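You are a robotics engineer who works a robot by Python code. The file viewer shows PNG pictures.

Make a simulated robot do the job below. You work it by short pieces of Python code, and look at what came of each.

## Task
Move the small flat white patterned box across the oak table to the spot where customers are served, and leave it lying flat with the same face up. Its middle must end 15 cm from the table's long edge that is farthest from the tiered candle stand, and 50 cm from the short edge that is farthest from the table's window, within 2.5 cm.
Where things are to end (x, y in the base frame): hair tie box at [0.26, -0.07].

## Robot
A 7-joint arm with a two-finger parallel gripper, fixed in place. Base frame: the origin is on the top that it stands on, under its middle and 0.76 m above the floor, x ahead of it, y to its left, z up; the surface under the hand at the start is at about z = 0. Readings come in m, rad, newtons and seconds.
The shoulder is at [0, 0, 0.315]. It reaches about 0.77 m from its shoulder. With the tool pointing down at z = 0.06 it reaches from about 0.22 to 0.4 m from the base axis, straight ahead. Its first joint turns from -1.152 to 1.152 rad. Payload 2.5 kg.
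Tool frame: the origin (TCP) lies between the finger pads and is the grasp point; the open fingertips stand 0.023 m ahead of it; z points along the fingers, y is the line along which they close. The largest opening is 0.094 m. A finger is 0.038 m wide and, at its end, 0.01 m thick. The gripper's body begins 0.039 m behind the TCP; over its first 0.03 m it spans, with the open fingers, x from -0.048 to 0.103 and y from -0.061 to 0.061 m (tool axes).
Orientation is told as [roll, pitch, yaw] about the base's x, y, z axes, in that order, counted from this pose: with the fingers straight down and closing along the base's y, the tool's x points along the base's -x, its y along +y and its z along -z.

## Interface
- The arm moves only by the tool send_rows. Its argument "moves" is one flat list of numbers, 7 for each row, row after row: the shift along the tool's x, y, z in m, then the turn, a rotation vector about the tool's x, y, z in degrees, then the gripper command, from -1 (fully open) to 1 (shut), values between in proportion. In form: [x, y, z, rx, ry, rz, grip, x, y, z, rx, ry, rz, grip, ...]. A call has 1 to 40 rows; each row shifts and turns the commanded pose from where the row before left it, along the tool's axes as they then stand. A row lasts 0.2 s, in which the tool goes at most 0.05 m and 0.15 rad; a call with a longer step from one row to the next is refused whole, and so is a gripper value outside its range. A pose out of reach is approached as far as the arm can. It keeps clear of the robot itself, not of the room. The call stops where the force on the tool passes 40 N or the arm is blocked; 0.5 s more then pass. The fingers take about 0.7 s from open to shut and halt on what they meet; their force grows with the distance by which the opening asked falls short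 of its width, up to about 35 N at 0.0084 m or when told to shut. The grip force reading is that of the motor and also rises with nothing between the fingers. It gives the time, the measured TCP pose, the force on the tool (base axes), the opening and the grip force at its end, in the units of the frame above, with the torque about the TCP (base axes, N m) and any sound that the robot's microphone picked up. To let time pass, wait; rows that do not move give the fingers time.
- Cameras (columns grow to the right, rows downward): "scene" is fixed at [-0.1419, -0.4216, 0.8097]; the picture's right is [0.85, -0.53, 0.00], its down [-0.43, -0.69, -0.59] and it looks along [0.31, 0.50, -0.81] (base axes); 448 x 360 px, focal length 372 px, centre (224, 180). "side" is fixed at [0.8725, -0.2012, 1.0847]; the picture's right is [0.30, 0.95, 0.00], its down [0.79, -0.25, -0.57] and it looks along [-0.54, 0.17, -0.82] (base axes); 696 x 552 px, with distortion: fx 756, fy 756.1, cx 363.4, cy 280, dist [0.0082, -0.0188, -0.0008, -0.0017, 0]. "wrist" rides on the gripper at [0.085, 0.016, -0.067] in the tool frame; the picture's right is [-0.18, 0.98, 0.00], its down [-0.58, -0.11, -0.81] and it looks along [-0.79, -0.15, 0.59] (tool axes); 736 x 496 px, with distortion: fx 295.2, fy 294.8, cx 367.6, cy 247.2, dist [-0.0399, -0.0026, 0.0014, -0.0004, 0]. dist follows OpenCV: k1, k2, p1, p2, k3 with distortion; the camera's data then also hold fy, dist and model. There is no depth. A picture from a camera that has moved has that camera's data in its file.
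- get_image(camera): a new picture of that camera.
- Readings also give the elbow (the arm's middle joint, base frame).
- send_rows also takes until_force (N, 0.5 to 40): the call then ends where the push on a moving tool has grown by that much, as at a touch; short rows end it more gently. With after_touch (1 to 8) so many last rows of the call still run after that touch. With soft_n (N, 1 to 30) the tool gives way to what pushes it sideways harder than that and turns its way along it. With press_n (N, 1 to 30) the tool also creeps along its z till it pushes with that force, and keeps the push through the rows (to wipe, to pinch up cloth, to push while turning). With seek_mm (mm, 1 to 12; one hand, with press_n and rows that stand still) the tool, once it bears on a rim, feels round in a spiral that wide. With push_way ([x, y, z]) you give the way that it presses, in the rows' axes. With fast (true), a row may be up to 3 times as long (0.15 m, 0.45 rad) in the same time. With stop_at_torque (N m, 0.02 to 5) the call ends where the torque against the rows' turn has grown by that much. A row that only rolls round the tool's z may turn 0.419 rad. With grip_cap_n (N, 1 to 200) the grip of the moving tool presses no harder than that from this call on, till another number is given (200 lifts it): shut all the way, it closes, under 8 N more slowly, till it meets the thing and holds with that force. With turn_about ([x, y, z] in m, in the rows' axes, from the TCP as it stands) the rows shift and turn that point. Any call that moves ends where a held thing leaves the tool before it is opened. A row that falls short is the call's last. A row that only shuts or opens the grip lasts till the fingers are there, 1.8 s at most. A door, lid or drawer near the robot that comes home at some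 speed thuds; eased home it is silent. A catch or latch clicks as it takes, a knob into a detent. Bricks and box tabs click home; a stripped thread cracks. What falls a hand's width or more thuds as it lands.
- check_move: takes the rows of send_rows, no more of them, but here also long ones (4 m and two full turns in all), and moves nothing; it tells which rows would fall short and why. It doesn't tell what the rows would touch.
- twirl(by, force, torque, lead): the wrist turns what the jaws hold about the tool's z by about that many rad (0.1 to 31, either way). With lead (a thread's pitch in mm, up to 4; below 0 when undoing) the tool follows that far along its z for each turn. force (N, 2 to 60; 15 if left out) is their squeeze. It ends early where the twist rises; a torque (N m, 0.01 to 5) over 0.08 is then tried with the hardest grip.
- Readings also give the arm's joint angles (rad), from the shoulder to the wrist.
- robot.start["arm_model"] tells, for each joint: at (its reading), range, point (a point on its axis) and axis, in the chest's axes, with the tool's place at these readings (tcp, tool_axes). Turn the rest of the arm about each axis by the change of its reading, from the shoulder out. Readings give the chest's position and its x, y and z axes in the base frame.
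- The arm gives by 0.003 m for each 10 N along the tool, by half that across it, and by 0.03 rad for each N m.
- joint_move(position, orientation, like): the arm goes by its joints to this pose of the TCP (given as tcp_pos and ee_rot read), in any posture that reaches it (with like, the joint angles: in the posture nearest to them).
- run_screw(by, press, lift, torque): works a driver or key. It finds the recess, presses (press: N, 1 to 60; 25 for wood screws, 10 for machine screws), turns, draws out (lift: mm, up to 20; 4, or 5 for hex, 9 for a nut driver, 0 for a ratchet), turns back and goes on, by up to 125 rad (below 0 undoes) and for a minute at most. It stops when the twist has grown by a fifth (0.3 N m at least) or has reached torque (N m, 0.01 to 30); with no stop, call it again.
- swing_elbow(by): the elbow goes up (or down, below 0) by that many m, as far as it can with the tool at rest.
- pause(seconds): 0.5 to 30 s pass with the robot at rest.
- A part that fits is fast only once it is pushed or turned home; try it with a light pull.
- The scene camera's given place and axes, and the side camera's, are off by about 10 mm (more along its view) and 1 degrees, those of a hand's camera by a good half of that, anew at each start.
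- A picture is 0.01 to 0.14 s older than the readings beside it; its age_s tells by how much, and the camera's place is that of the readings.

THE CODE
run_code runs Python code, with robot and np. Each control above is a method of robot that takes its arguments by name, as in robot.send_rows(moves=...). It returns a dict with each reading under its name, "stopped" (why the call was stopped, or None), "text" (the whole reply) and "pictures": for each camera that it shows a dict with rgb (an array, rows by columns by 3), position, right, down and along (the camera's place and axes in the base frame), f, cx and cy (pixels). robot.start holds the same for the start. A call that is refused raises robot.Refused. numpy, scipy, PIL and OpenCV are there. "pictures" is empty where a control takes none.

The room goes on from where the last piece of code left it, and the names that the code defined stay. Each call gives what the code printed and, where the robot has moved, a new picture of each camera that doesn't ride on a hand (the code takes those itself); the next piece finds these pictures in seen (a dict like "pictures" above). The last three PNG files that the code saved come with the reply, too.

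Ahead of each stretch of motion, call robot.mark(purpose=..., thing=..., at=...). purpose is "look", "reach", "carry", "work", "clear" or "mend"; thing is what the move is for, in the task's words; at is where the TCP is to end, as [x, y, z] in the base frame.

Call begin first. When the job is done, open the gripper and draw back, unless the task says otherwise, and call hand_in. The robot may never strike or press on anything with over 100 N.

Request:
begin()

```text
The code runs in /workdir/runs/start0.
t: 0.0
tcp_pos: [0.3097, 0.1404, 0.2818]
ee_rot: [0.001, 0.0, 0.0]
ft_force: [-0.6, 0.9, -0.2]
wrist_torque: [-0.01, -0.01, 0.02]
gripper_width: 0.094
grip_force: 0.1
joint angles: [-0.414, 0.182, 0.016, 2.012, -0.003, 0.949, 0.431]
elbow: [0.0741, 0.0363, 0.6046]
chest position: [-0.0, 0.0003, 0.3158]
chest axes: [[1.0, 0.0, 0.0], [0.0, 1.0, 0.0], [0.0, 0.0, 1.0]]
at 0 s; pictures: scene, side
```

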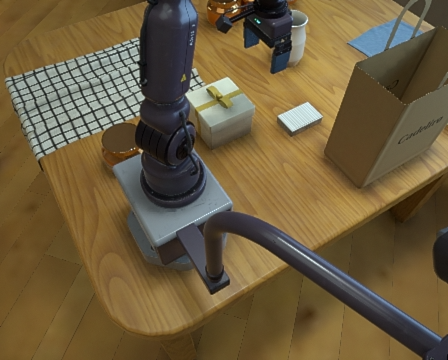

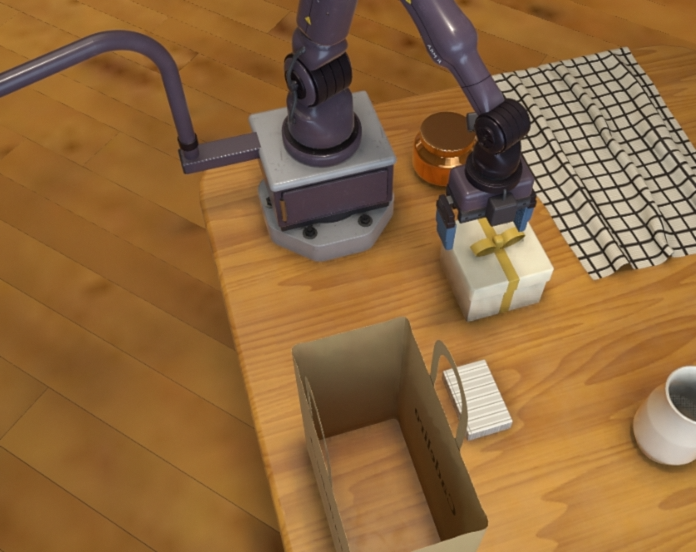

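```python
import cv2
from PIL import Image
print(robot.start.keys())
print(robot.start['text'])
print(robot.start['arm_model'])
P={}
for c in ['scene','side','wrist']:
    r=robot.get_image(camera=c)
    p=r['pictures'][c]; P[c]=p
    print(c,{k:v for k,v in p.items() if k!='rgb'})
    im=Image.fromarray(p['rgb']); im=im.resize((im.width*2,im.height*2),Image.LANCZOS); im.save(c+'.png')
```

```text
dict_keys(['stopped', 'text', 't', 'tcp_pos', 'ee_rot', 'ft_force', 'wrist_torque', 'gripper_width', 'grip_force', 'joint angles', 'elbow', 'chest position', 'chest axes', 'pictures', 'arm_model'])
t: 0.0
tcp_pos: [0.3097, 0.1404, 0.2818]
ee_rot: [0.001, 0.0, 0.0]
ft_force: [-0.6, 0.9, -0.2]
wrist_torque: [-0.01, -0.01, 0.02]
gripper_width: 0.094
grip_force: 0.1
joint angles: [-0.414, 0.182, 0.016, 2.012, -0.003, 0.949, 0.431]
elbow: [0.0741, 0.0363, 0.6046]
chest position: [-0.0, 0.0003, 0.3158]
chest axes: [[1.0, 0.0, 0.0], [0.0, 1.0, 0.0], [0.0, 0.0, 1.0]]
{'at': [-0.41294, 0.18064, 0.01641, 2.01219, -0.00367, 0.94876, 0.4311], 'range': [[-1.11701, 1.11701], [-1.46608, 2.05949], [-2.56563, 2.56563], [0.03491, 2.56563], [-2.86234, 2.86234], [-2.00713, 2.00713], [-3.00197, 3.00197]], 'point': [[0.0, 0.0, -0.115], [0.0, 0.0, 0.0], [0.0148, 0.0065, 0.0886], [0.0739, 0.0328, 0.2902], [0.1593, 0.072, 0.2565], [0.3099, 0.1413, 0.1377], [0.3099, 0.1413, 0.0737]], 'axis': [[0.0, 0.0, -1.0], [-0.4013, 0.916, 0.0], [0.1646, 0.0721, 0.9837], [-0.416, 0.9094, 0.0029], [0.7383, 0.3396, -0.5827], [-0.4179, 0.9085, 0.0], [0.0, 0.0, -1.0]], 'slides': [False, False, False, False, False, False, False], 'tcp': [0.3099, 0.1413, -0.0333], 'tool_axes': [[-1.0, -0.0001, 0.0], [-0.0001, 1.0, 0.0], [0.0, 0.0, -1.0]]}
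scene {'position': array([-0.1419, -0.4216,  0.8097]), 'right': array([ 0.8499, -0.527 ,  0.    ]), 'down': array([-0.4273, -0.689 , -0.5854]), 'along': array([ 0.3085,  0.4975, -0.8108]), 'f': 371.6, 'cx': 224.0, 'cy': 180.0, 'age_s': 0.022}
side {'position': array([ 0.8725, -0.2012,  1.0847]), 'right': array([0.2986, 0.9544, 0.    ]), 'down': array([ 0.7855, -0.2458, -0.5679]), 'along': array([-0.542 ,  0.1696, -0.8231]), 'f': 756.0, 'cx': 363.4, 'cy': 280.0, 'fy': 756.1, 'dist': array([ 0.0082, -0.0188, -0.0008, -0.0017,  0.    ]), 'model': 'radial', 'age_s': 0.04}
wrist {'position': array([0.2257, 0.158 , 0.3472]), 'right': array([1.834e-01, 9.830e-01, 2.000e-04]), 'down': array([ 0.5812, -0.1086,  0.8065]), 'along': array([ 0.7928, -0.1478, -0.5912]), 'f': 295.2, 'cx': 367.6, 'cy': 247.2, 'fy': 294.8, 'dist': array([-0.0399, -0.0026,  0.0014, -0.0004,  0.    ]), 'model': 'radial', 'age_s': 0.054}
at 0 s; pictures: scene.png, side.png, wrist.png
```

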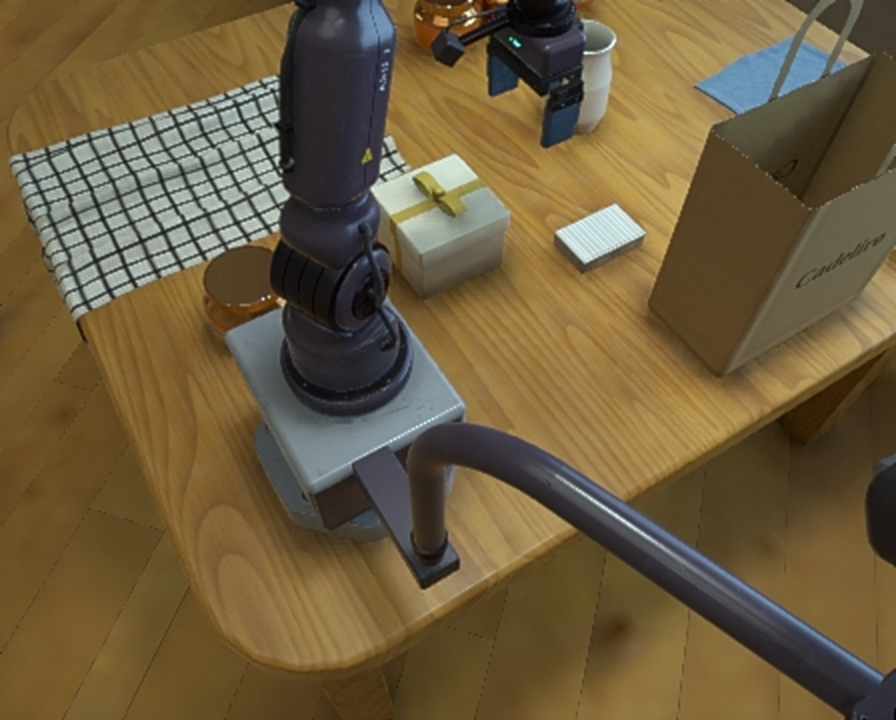

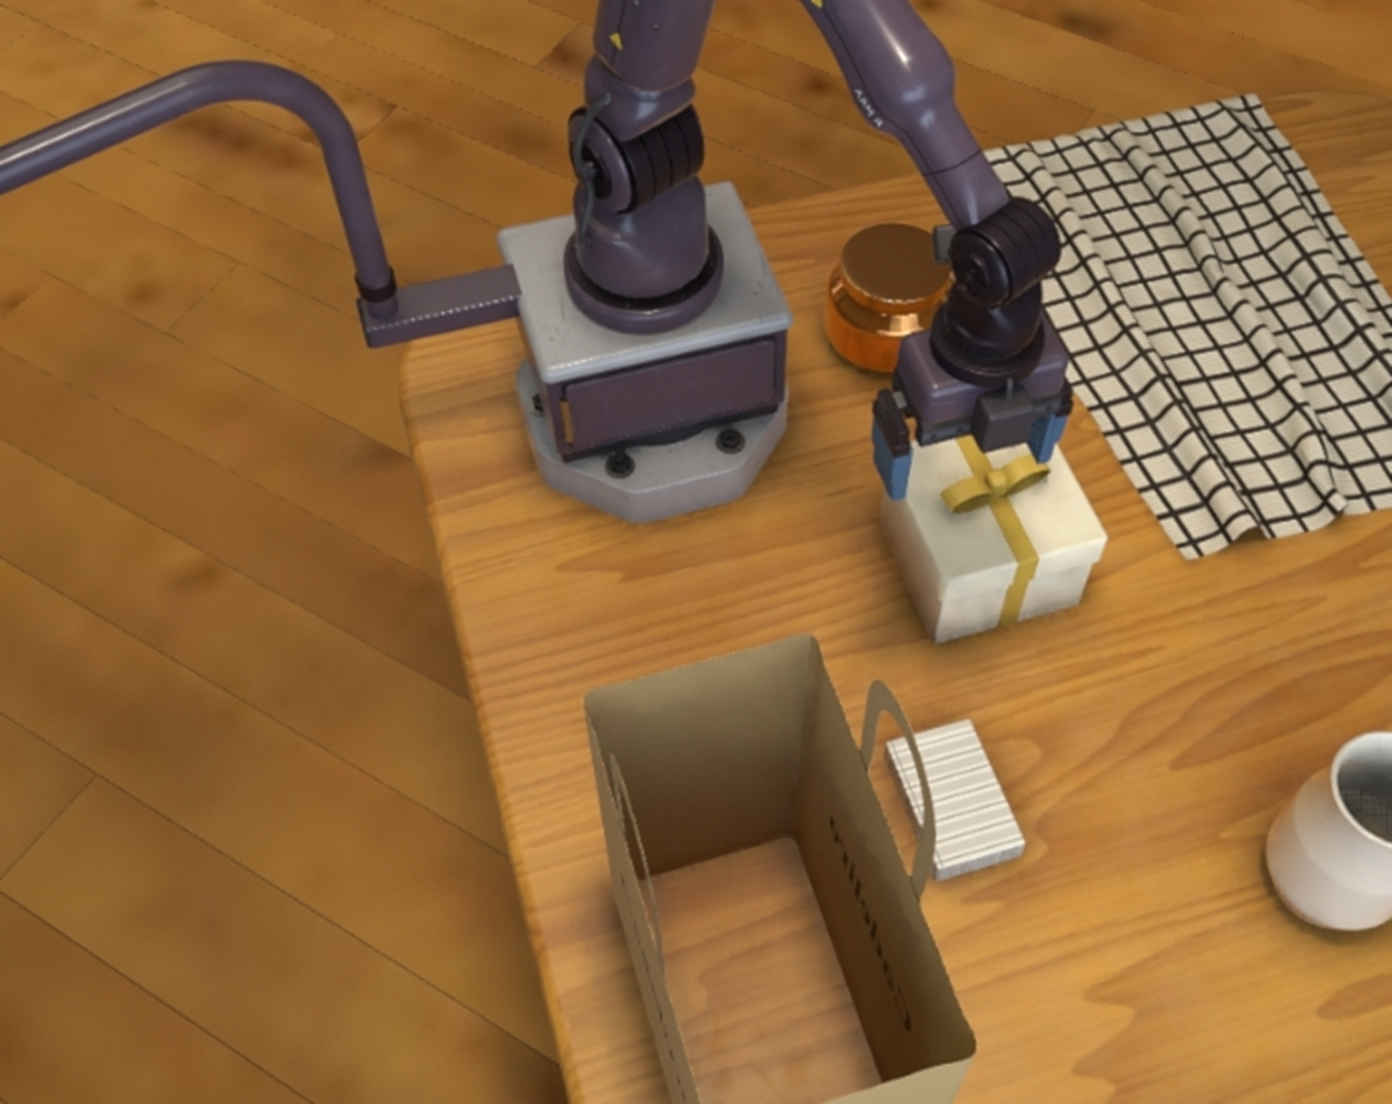

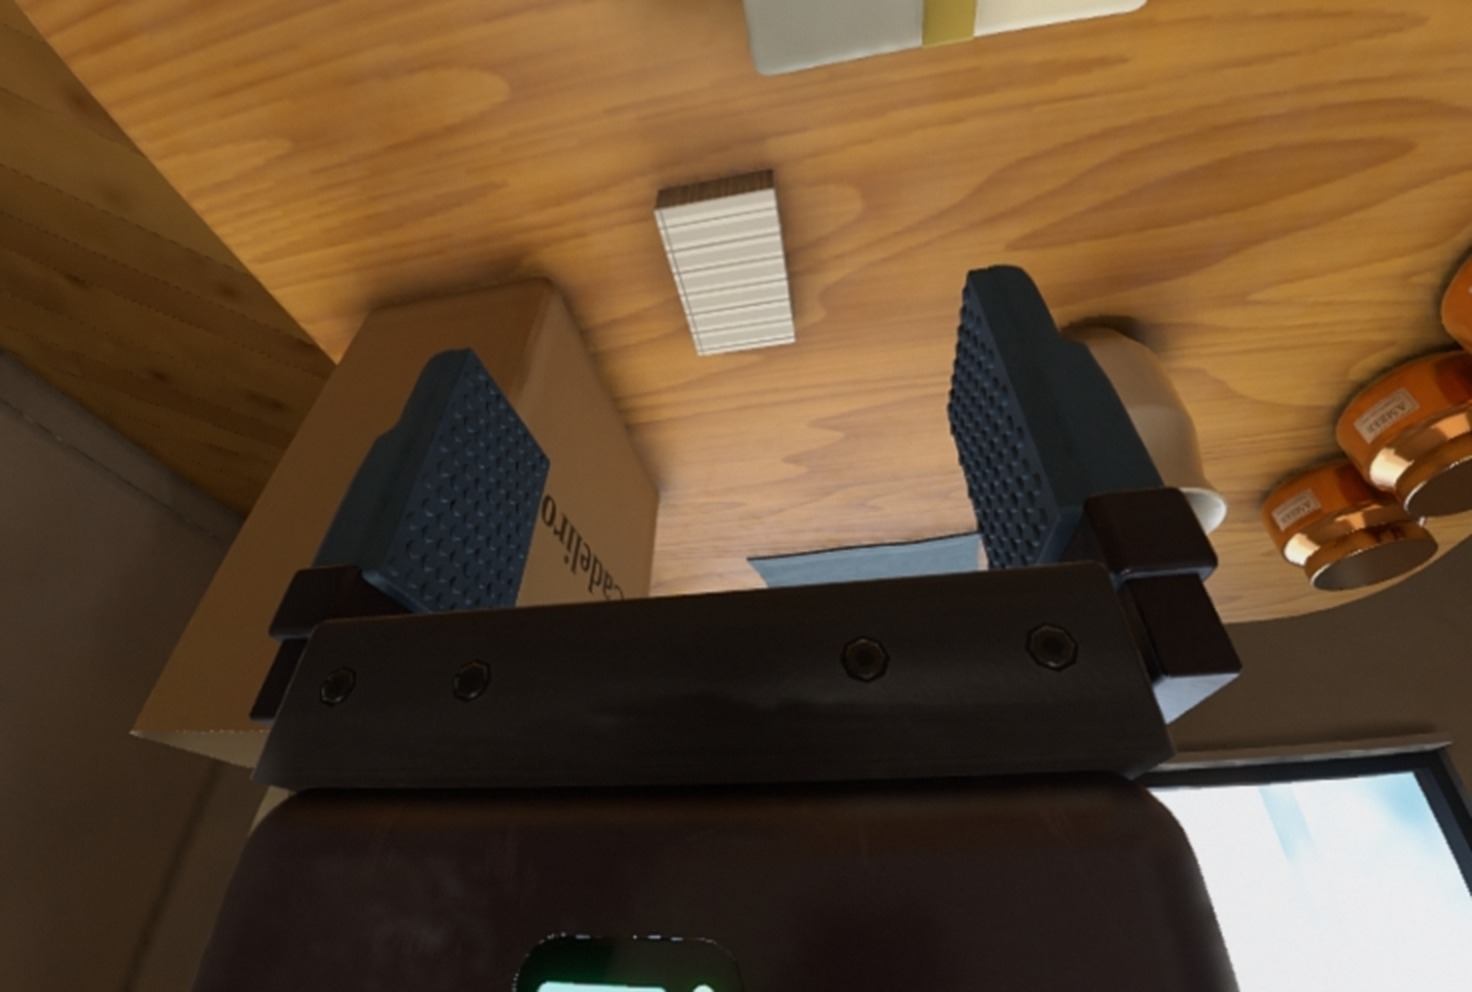

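```python
def crop(p,x0,y0,x1,y1,s,name):
    im=Image.fromarray(p['rgb'][y0:y1,x0:x1]); im=im.resize((im.width*s,im.height*s),Image.BICUBIC); im.save(name)
crop(P['scene'],270,95,330,145,16,'a.png')
crop(P['side'],430,350,530,450,10,'b.png')
crop(P['wrist'],315,75,415,185,10,'c.png')
def K(p):
    return np.array([[p['f'],0,p['cx']],[0,p.get('fy',p['f']),p['cy']],[0,0,1.]]), np.array(p.get('dist',np.zeros(5)),float)
def Rm(p): return np.array([p['right'],p['down'],p['along']])
def ray(p,u,v):
    k,d=K(p)
    x=cv2.undistortPoints(np.array([[[u,v]]],float),k,d)[0,0]
    r=Rm(p).T@np.array([x[0],x[1],1.]); return r/np.linalg.norm(r)
def onz(p,u,v,z=0):
    r=ray(p,u,v); o=np.array(p['position']); return o+r*(z-o[2])/r[2]
def proj(p,X):
    k,d=K(p); X=np.atleast_2d(X).astype(float)
    c=(X-np.array(p['position']))@Rm(p).T
    return cv2.projectPoints(c,np.zeros(3),np.zeros(3),k,d)[0][:,0]
def tri(obs):
    A=np.zeros((3,3));b=np.zeros(3)
    for p,u,v in obs:
        r=ray(p,u,v);M=np.eye(3)-np.outer(r,r);A+=M;b+=M@np.array(p['position'])
    X=np.linalg.solve(A,b)
    return X,[np.linalg.norm(np.cross(ray(p,u,v),X-np.array(p['position']))) for p,u,v in obs]
np.set_printoptions(precision=4,suppress=True)
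```

```text
at 0 s; pictures: a.png, b.png, c.png
```

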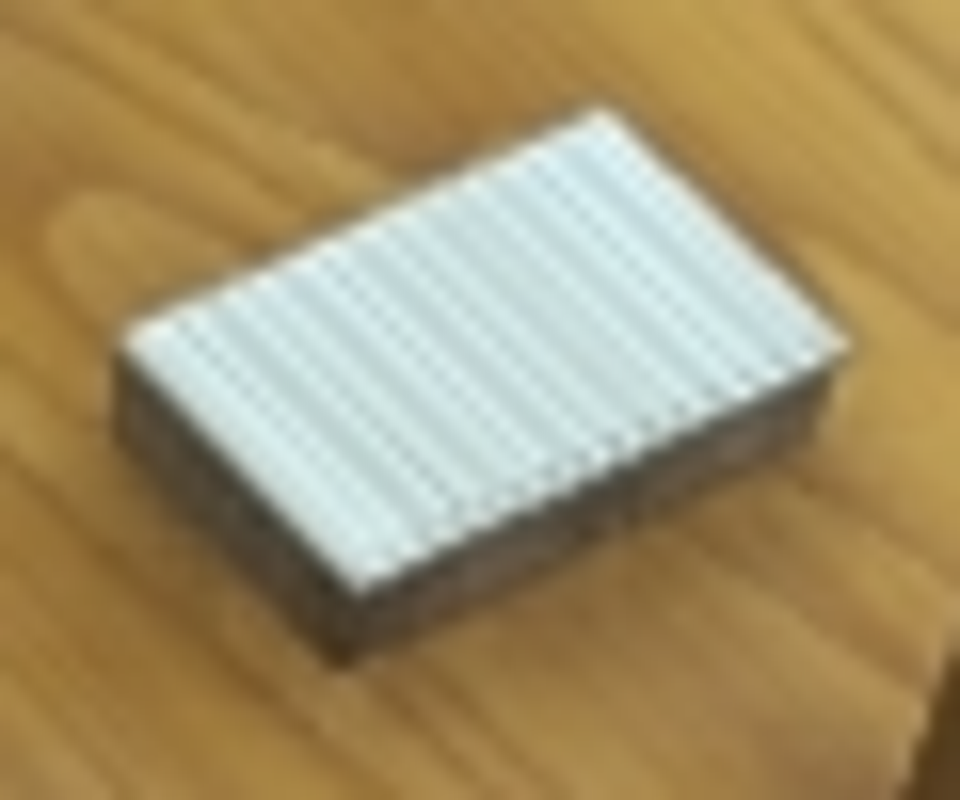

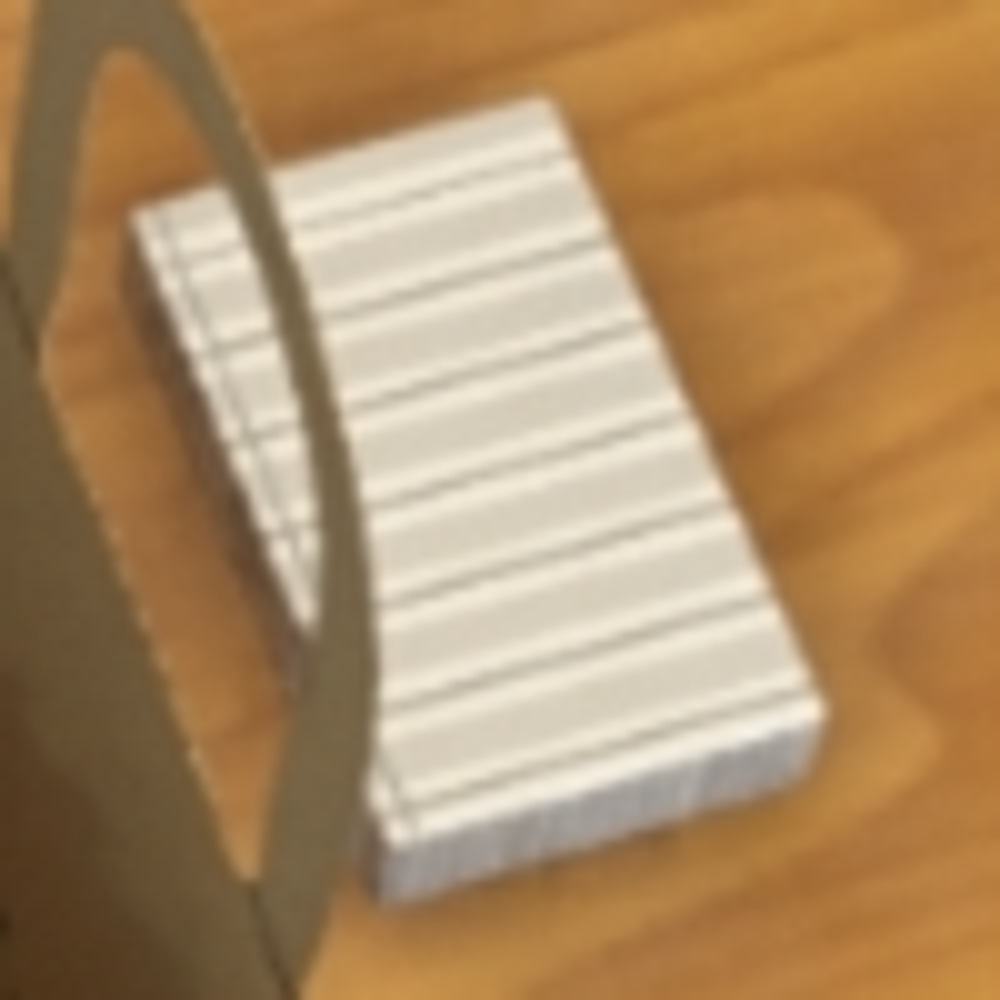

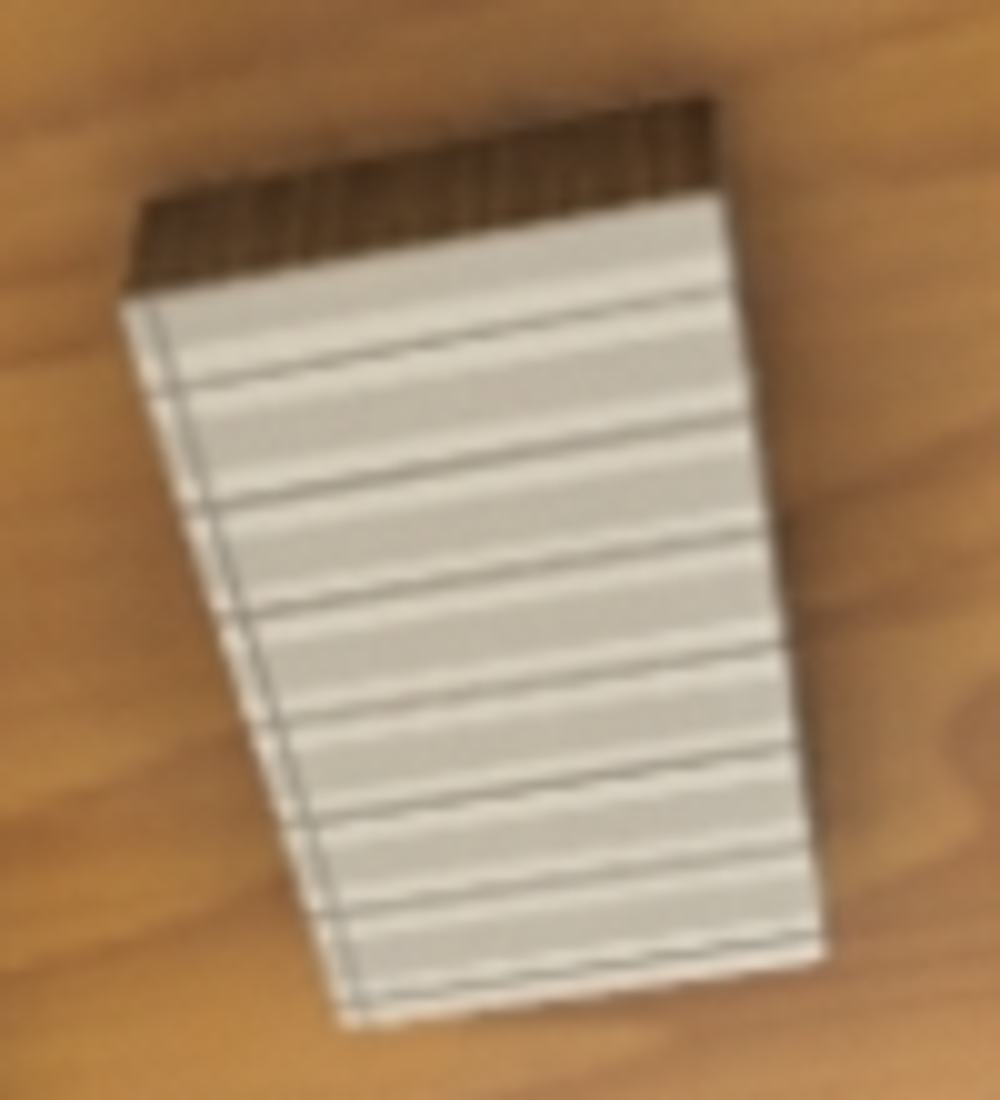

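```python
def cc(x0,y0,s,u,v): return (x0+u/s-0.5,y0+v/s-0.5)
# order: (x-,y-), (x-,y+), (x+,y+), (x+,y-)
sc=[cc(270,95,16,*q) for q in [(357,598),(118,343),(603,104),(853,348)]]
sd=[cc(430,350,10,*q) for q in [(130,216),(547,94),(829,715),(392,846)]]
wr=[cc(315,75,10,*q) for q in [(120,302),(722,191),(828,957),(340,1030)]]
for i in range(4):
    print(tri([(P['scene'],*sc[i]),(P['side'],*sd[i]),(P['wrist'],*wr[i])]))
for n,pts in [('scene',sc),('side',sd),('wrist',wr)]:
    X=np.array([onz(P[n],*q,0.02) for q in pts]); print(n,X,X.mean(0))
print('bottom',onz(P['wrist'],*cc(315,75,10,143,203)),onz(P['wrist'],*cc(315,75,10,716,97)),onz(P['scene'],*cc(270,95,16,340,672)),onz(P['side'],*cc(430,350,10,385,908)))
print('bag top corners')
print(tri([(P['scene'],712/2,125/2),(P['side'],814/2,634/2)]))
print(tri([(P['scene'],811/2,209/2),(P['side'],586/2,693/2),(P['wrist'],132/2,733/2)]))
print('bag bottom',onz(P['scene'],649/2,305/2),onz(P['scene'],721/2,377/2),onz(P['wrist'],548/2,277/2),onz(P['wrist'],374/2,309/2),onz(P['wrist'],660/2,492/2))
print('gift',onz(P['scene'],423/2,299/2),onz(P['scene'],501/2,264/2),onz(P['side'],938/2,643/2),onz(P['side'],1080/2,603/2))
print(tri([(P['scene'],510/2,214/2),(P['side'],941/2,582/2),(P['wrist'],760/2,74/2)]))
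print('long edge',[onz(P['side'],u/2,v/2) for u,v in [(410,450),(470,690),(565,1090)]],[onz(P['scene'],u/2,v/2) for u,v in [(420,630),(640,495),(890,345)]],[onz(P['wrist'],u/2,v/2) for u,v in [(15,0),(175,195),(335,362)]])
print('short edge',[onz(P['side'],u/2,v/2) for u,v in [(760,207),(910,176)]],[onz(P['scene'],u/2,v/2) for u,v in [(90,350),(190,570)]])
for c in ['scene','side']:
    print(c,proj(P[c],[0.26,-0.07,0])*2)
```

```text
(array([0.3853, 0.0829, 0.0449]), [np.float64(0.010565037489750306), np.float64(0.004376204077353141), np.float64(0.010801143247521763)])
(array([0.3846, 0.1503, 0.0488]), [np.float64(0.010833672900974322), np.float64(0.004521739280313706), np.float64(0.011605853774615815)])
(array([0.4937, 0.1511, 0.0458]), [np.float64(0.016168361781238958), np.float64(0.0038082314311577584), np.float64(0.016016091961394075)])
(array([0.4943, 0.0824, 0.0433]), [np.float64(0.015048389097774584), np.float64(0.003424611795288863), np.float64(0.014617034244196522)])
scene [[0.4157 0.1055 0.02  ]
 [0.4178 0.1806 0.02  ]
 [0.5365 0.1836 0.02  ]
 [0.5338 0.1071 0.02  ]] [0.4759 0.1442 0.02  ]
side [[0.3757 0.0853 0.02  ]
 [0.3751 0.1566 0.02  ]
 [0.4869 0.1564 0.02  ]
 [0.4868 0.0852 0.02  ]] [0.4311 0.1209 0.02  ]
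wrist [[0.3858 0.0807 0.02  ]
 [0.3858 0.1497 0.02  ]
 [0.4942 0.1499 0.02  ]
 [0.4946 0.0803 0.02  ]] [0.4401 0.1151 0.02  ]
bottom [0.3844 0.0821 0.    ] [0.3847 0.15   0.    ] [ 0.4157  0.1058 -0.    ] [0.4885 0.0858 0.    ]
bag top corners
(array([ 0.4375, -0.0111,  0.3235]), [np.float64(8.466485628380227e-05), np.float64(8.466485628386509e-05)])
(array([ 0.4321, -0.1477,  0.3015]), [np.float64(0.013808890497164685), np.float64(0.007623341446327376), np.float64(0.014395572457207635)])
bag bottom [0.4594 0.0067 0.    ] [ 0.4583 -0.1385  0.    ] [ 0.427  -0.0063  0.    ] [ 0.4261 -0.1386  0.    ] [ 0.6736 -0.0012  0.    ]
gift [0.1925 0.1854 0.    ] [0.3254 0.183  0.    ] [0.2921 0.1664 0.    ] [0.2912 0.2973 0.    ]
(array([0.305 , 0.1513, 0.1251]), [np.float64(0.007861296893148963), np.float64(0.005240663719798194), np.float64(0.008443518451205613)])
long edge [array([-0.0452, -0.2181,  0.    ]), array([ 0.2192, -0.2179,  0.    ]), array([ 0.5556, -0.2207,  0.    ])] [array([-0.046 , -0.2103,  0.    ]), array([ 0.2558, -0.2131,  0.    ]), array([ 0.6917, -0.221 , -0.    ])] [array([ 0.2156, -0.2029,  0.    ]), array([ 0.3251, -0.2063,  0.    ]), array([ 0.4633, -0.2012,  0.    ])]
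short edge [array([-0.2561,  0.1882,  0.    ]), array([-0.2539,  0.3542,  0.    ])] [array([-0.2379,  0.3454, -0.    ]), array([-0.2309, -0.0187,  0.    ])]
scene [[569.569 406.684]]
side [[656.8409 684.4575]]
at 0 s; pictures: none, as the robot has not moved
```

```python
from scipy.spatial.transform import Rotation as Rot
R0=np.diag([-1.,1,-1])
def rows_from(pts,start,grip):
    out=[];prev=np.array(start,float)
    g=np.broadcast_to(grip,(len(pts),))
    for q,gg in zip(pts,g):
        d=R0.T@(np.array(q)-prev);prev=np.array(q,float)
        out+= [*map(float,d),0,0,0,float(gg)]
    return out
def bez(ctrl,n):
    c=np.array(ctrl,float);ts=np.linspace(0,1,400)
    from math import comb
    m=len(c)-1
    B=np.array([[comb(m,i)*t**i*(1-t)**(m-i) for i in range(m+1)] for t in ts])@c
    s=np.r_[0,np.cumsum(np.linalg.norm(np.diff(B,axis=0),axis=1))]
    u=np.arange(1,n+1)/n; u=(1-np.cos(np.pi*u))/2*0.7+0.3*u
    return np.array([np.interp(u*s[-1],s,B[:,k]) for k in range(3)]).T
cur=np.array(robot.start['tcp_pos'])
r=robot.check_move(moves=rows_from([(0.438,0.117,0.10),(0.438,0.117,0.027),(0.43,0.115,0.09),(0.35,0.08,0.10),(0.26,-0.07,0.07),(0.26,-0.07,0.027)],cur,-1))
print(r['text'])
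crop(P['wrist'],140,160,300,320,6,'a.png')
crop(P['wrist'],460,120,630,300,6,'b.png')
crop(P['side'],420,170,570,330,6,'c.png')
```

```text
every row is in reach
at 0 s; pictures: scene, side, a.png, b.png, c.png
```

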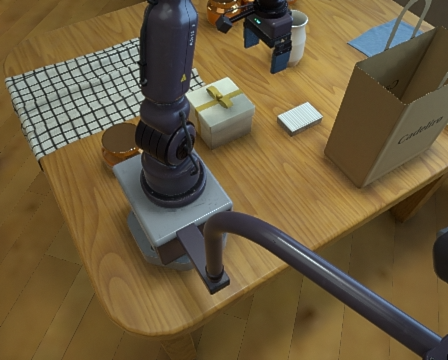

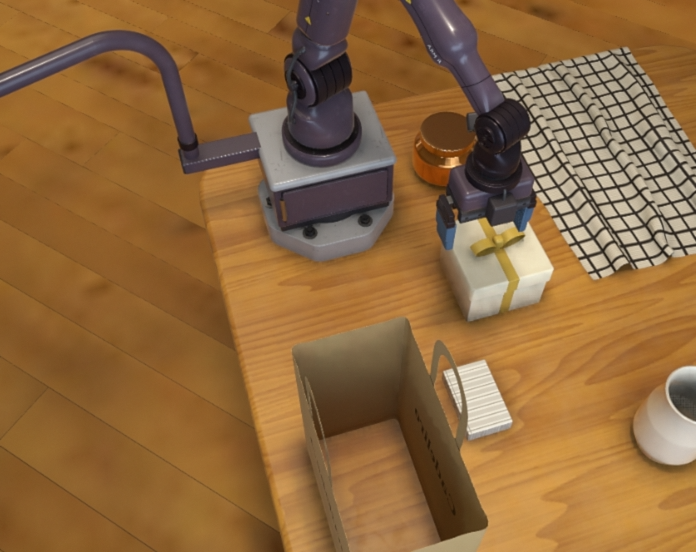

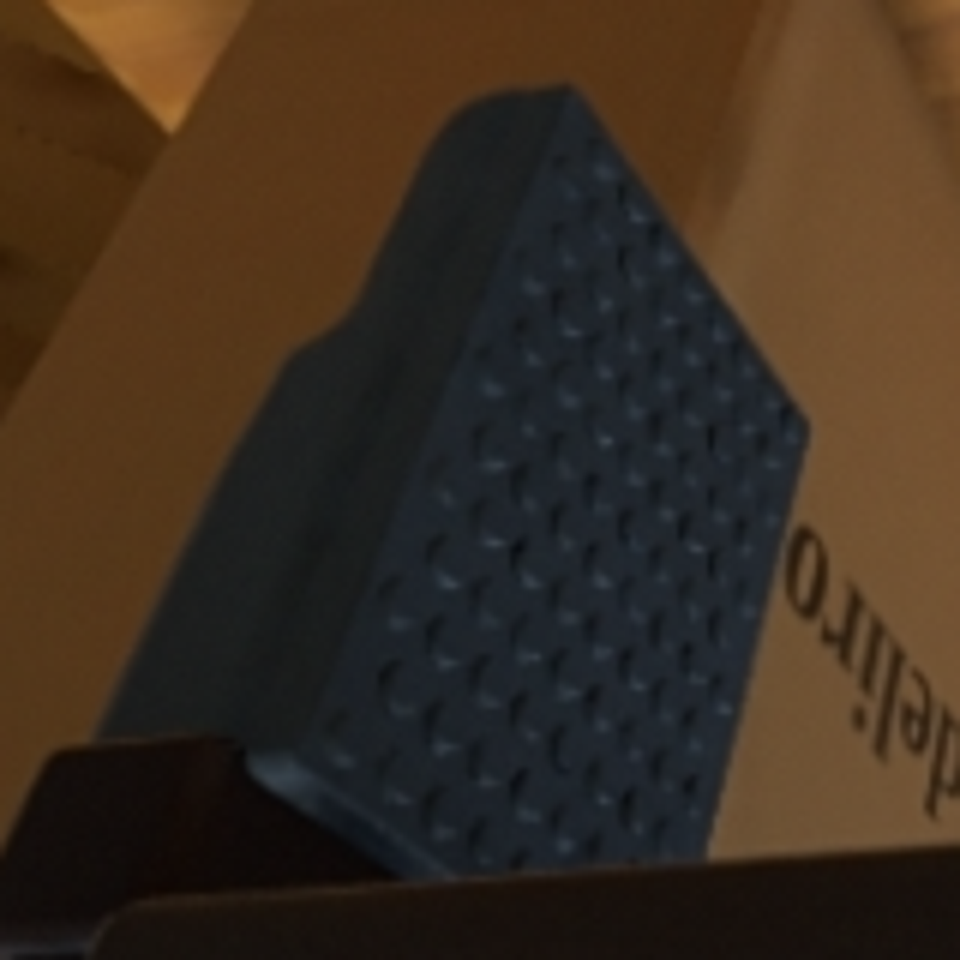

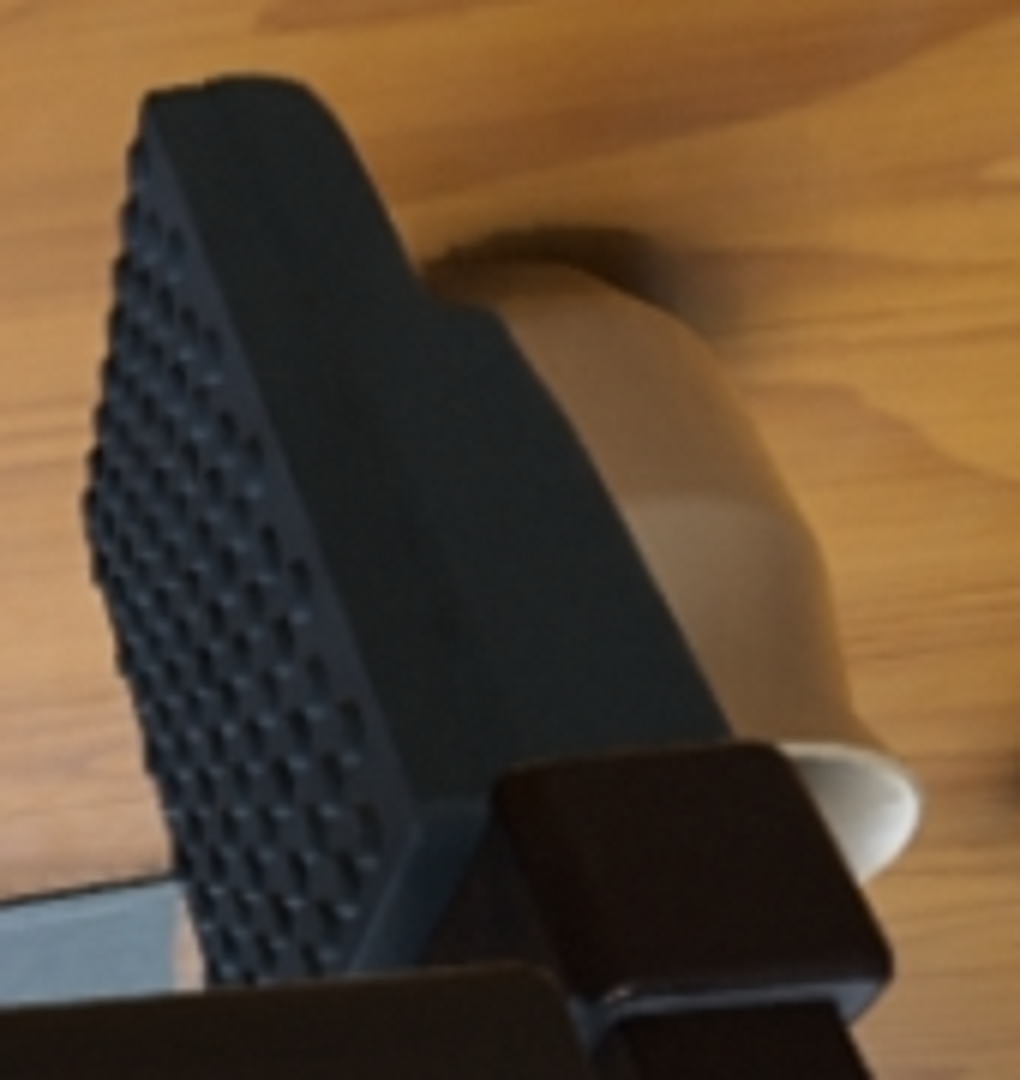

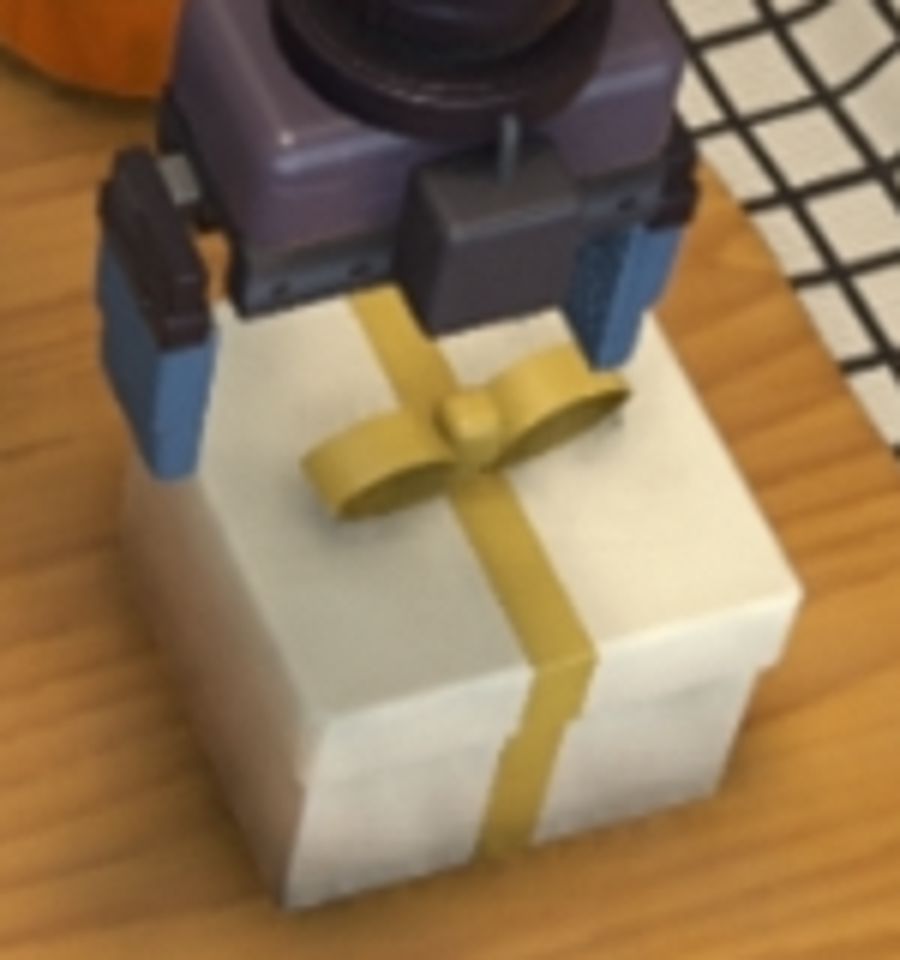

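```python
tips=np.array([[-.019,-.047,-.023],[.019,-.047,-.023],[-.019,.047,-.023],[.019,.047,-.023]])
print('pred wrist',proj(P['wrist'],cur+tips))
tipobs=np.array([cc(140,160,6,570,84),cc(140,160,6,810,422),cc(460,120,6,145,93),cc(460,120,6,85,500)])
print('obs',tipobs)
print('pred side',proj(P['side'],cur+tips),cc(420,170,6,196,476),cc(420,170,6,597,372))
robot.mark(purpose='reach',thing='small flat white patterned box',at=[0.438,0.117,0.027])
pts=bez([cur,(0.40,0.125,0.26),(0.438,0.117,0.19),(0.438,0.117,0.09)],9)
r=robot.send_rows(moves=rows_from(pts,cur,-1)); cmd=pts[-1]
print(r['text'])
W1=robot.get_image(camera='wrist')['pictures']['wrist']
print({k:v for k,v in W1.items() if k!='rgb'})
crop(W1,0,0,736,496,2,'a.png')
```

```text
pred wrist [[234.6479 179.1321]
 [276.1048 238.2016]
 [487.0175 140.0034]
 [475.7006 214.2099]]
obs [[234.5    173.5   ]
 [274.5    229.8333]
 [483.6667 135.    ]
 [473.6667 202.8333]]
pred side [[441.0909 236.3089]
 [451.0168 257.4583]
 [503.7932 220.49  ]
 [514.8018 241.0014]] (452.1666666666667, 248.83333333333331) (519.0, 231.5)
t: 2.3
tcp_pos: [0.4385, 0.1192, 0.0896]
ee_rot: [0.001, 0.0, 0.0]
ft_force: [-0.1, 0.2, -1.0]
wrist_torque: [0.03, 0.02, 0.0]
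gripper_width: 0.094
grip_force: 0.1
joint angles: [-0.274, 0.892, -0.012, 1.6, 0.016, 0.649, 0.253]
elbow: [0.2386, 0.067, 0.4819]
joints allow a turn about the tool's z of: [3.491, -4.014]
chest position: [-0.0, 0.0003, 0.3158]
chest axes: [[1.0, 0.0, 0.0], [0.0, 1.0, 0.0], [0.0, 0.0, 1.0]]
{'position': array([0.3518, 0.1352, 0.1541]), 'right': array([0.186 , 0.9825, 0.0005]), 'down': array([ 0.5811, -0.1104,  0.8063]), 'along': array([ 0.7923, -0.1497, -0.5916]), 'f': 295.2, 'cx': 367.6, 'cy': 247.2, 'fy': 294.8, 'dist': array([-0.0399, -0.0026,  0.0014, -0.0004,  0.    ]), 'model': 'radial', 'age_s': 0.033}
at 2 s; pictures: scene, side, a.png
```

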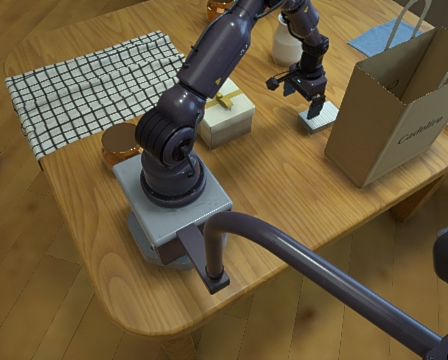

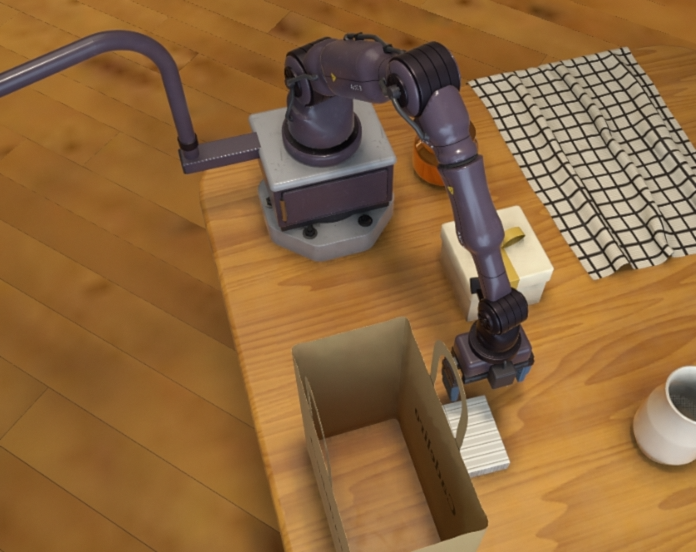

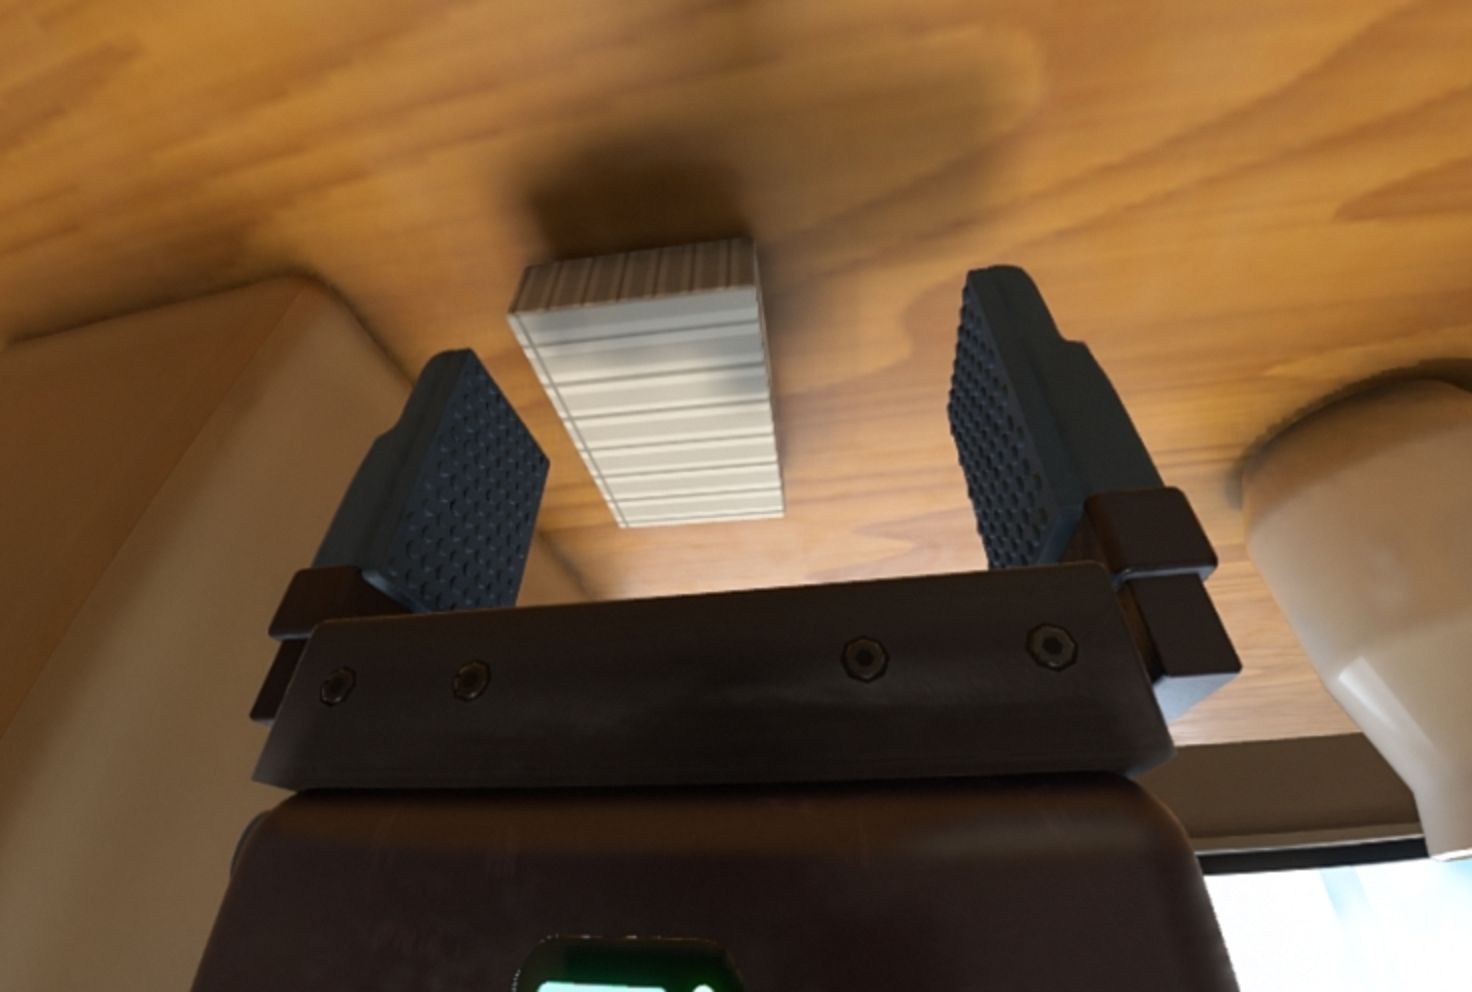

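```python
Q={c:robot.get_image(camera=c)['pictures'][c] for c in ['scene','side','wrist']}
print(np.abs(Q['wrist']['rgb'].astype(int)-W1['rgb']).mean())
crop(Q['scene'],290,90,350,140,16,'a.png')
crop(Q['side'],425,385,525,485,10,'b.png')
crop(Q['wrist'],245,110,405,275,6,'c.png')
```

```text
2.2525840784244973
at 2 s; pictures: a.png, b.png, c.png
```

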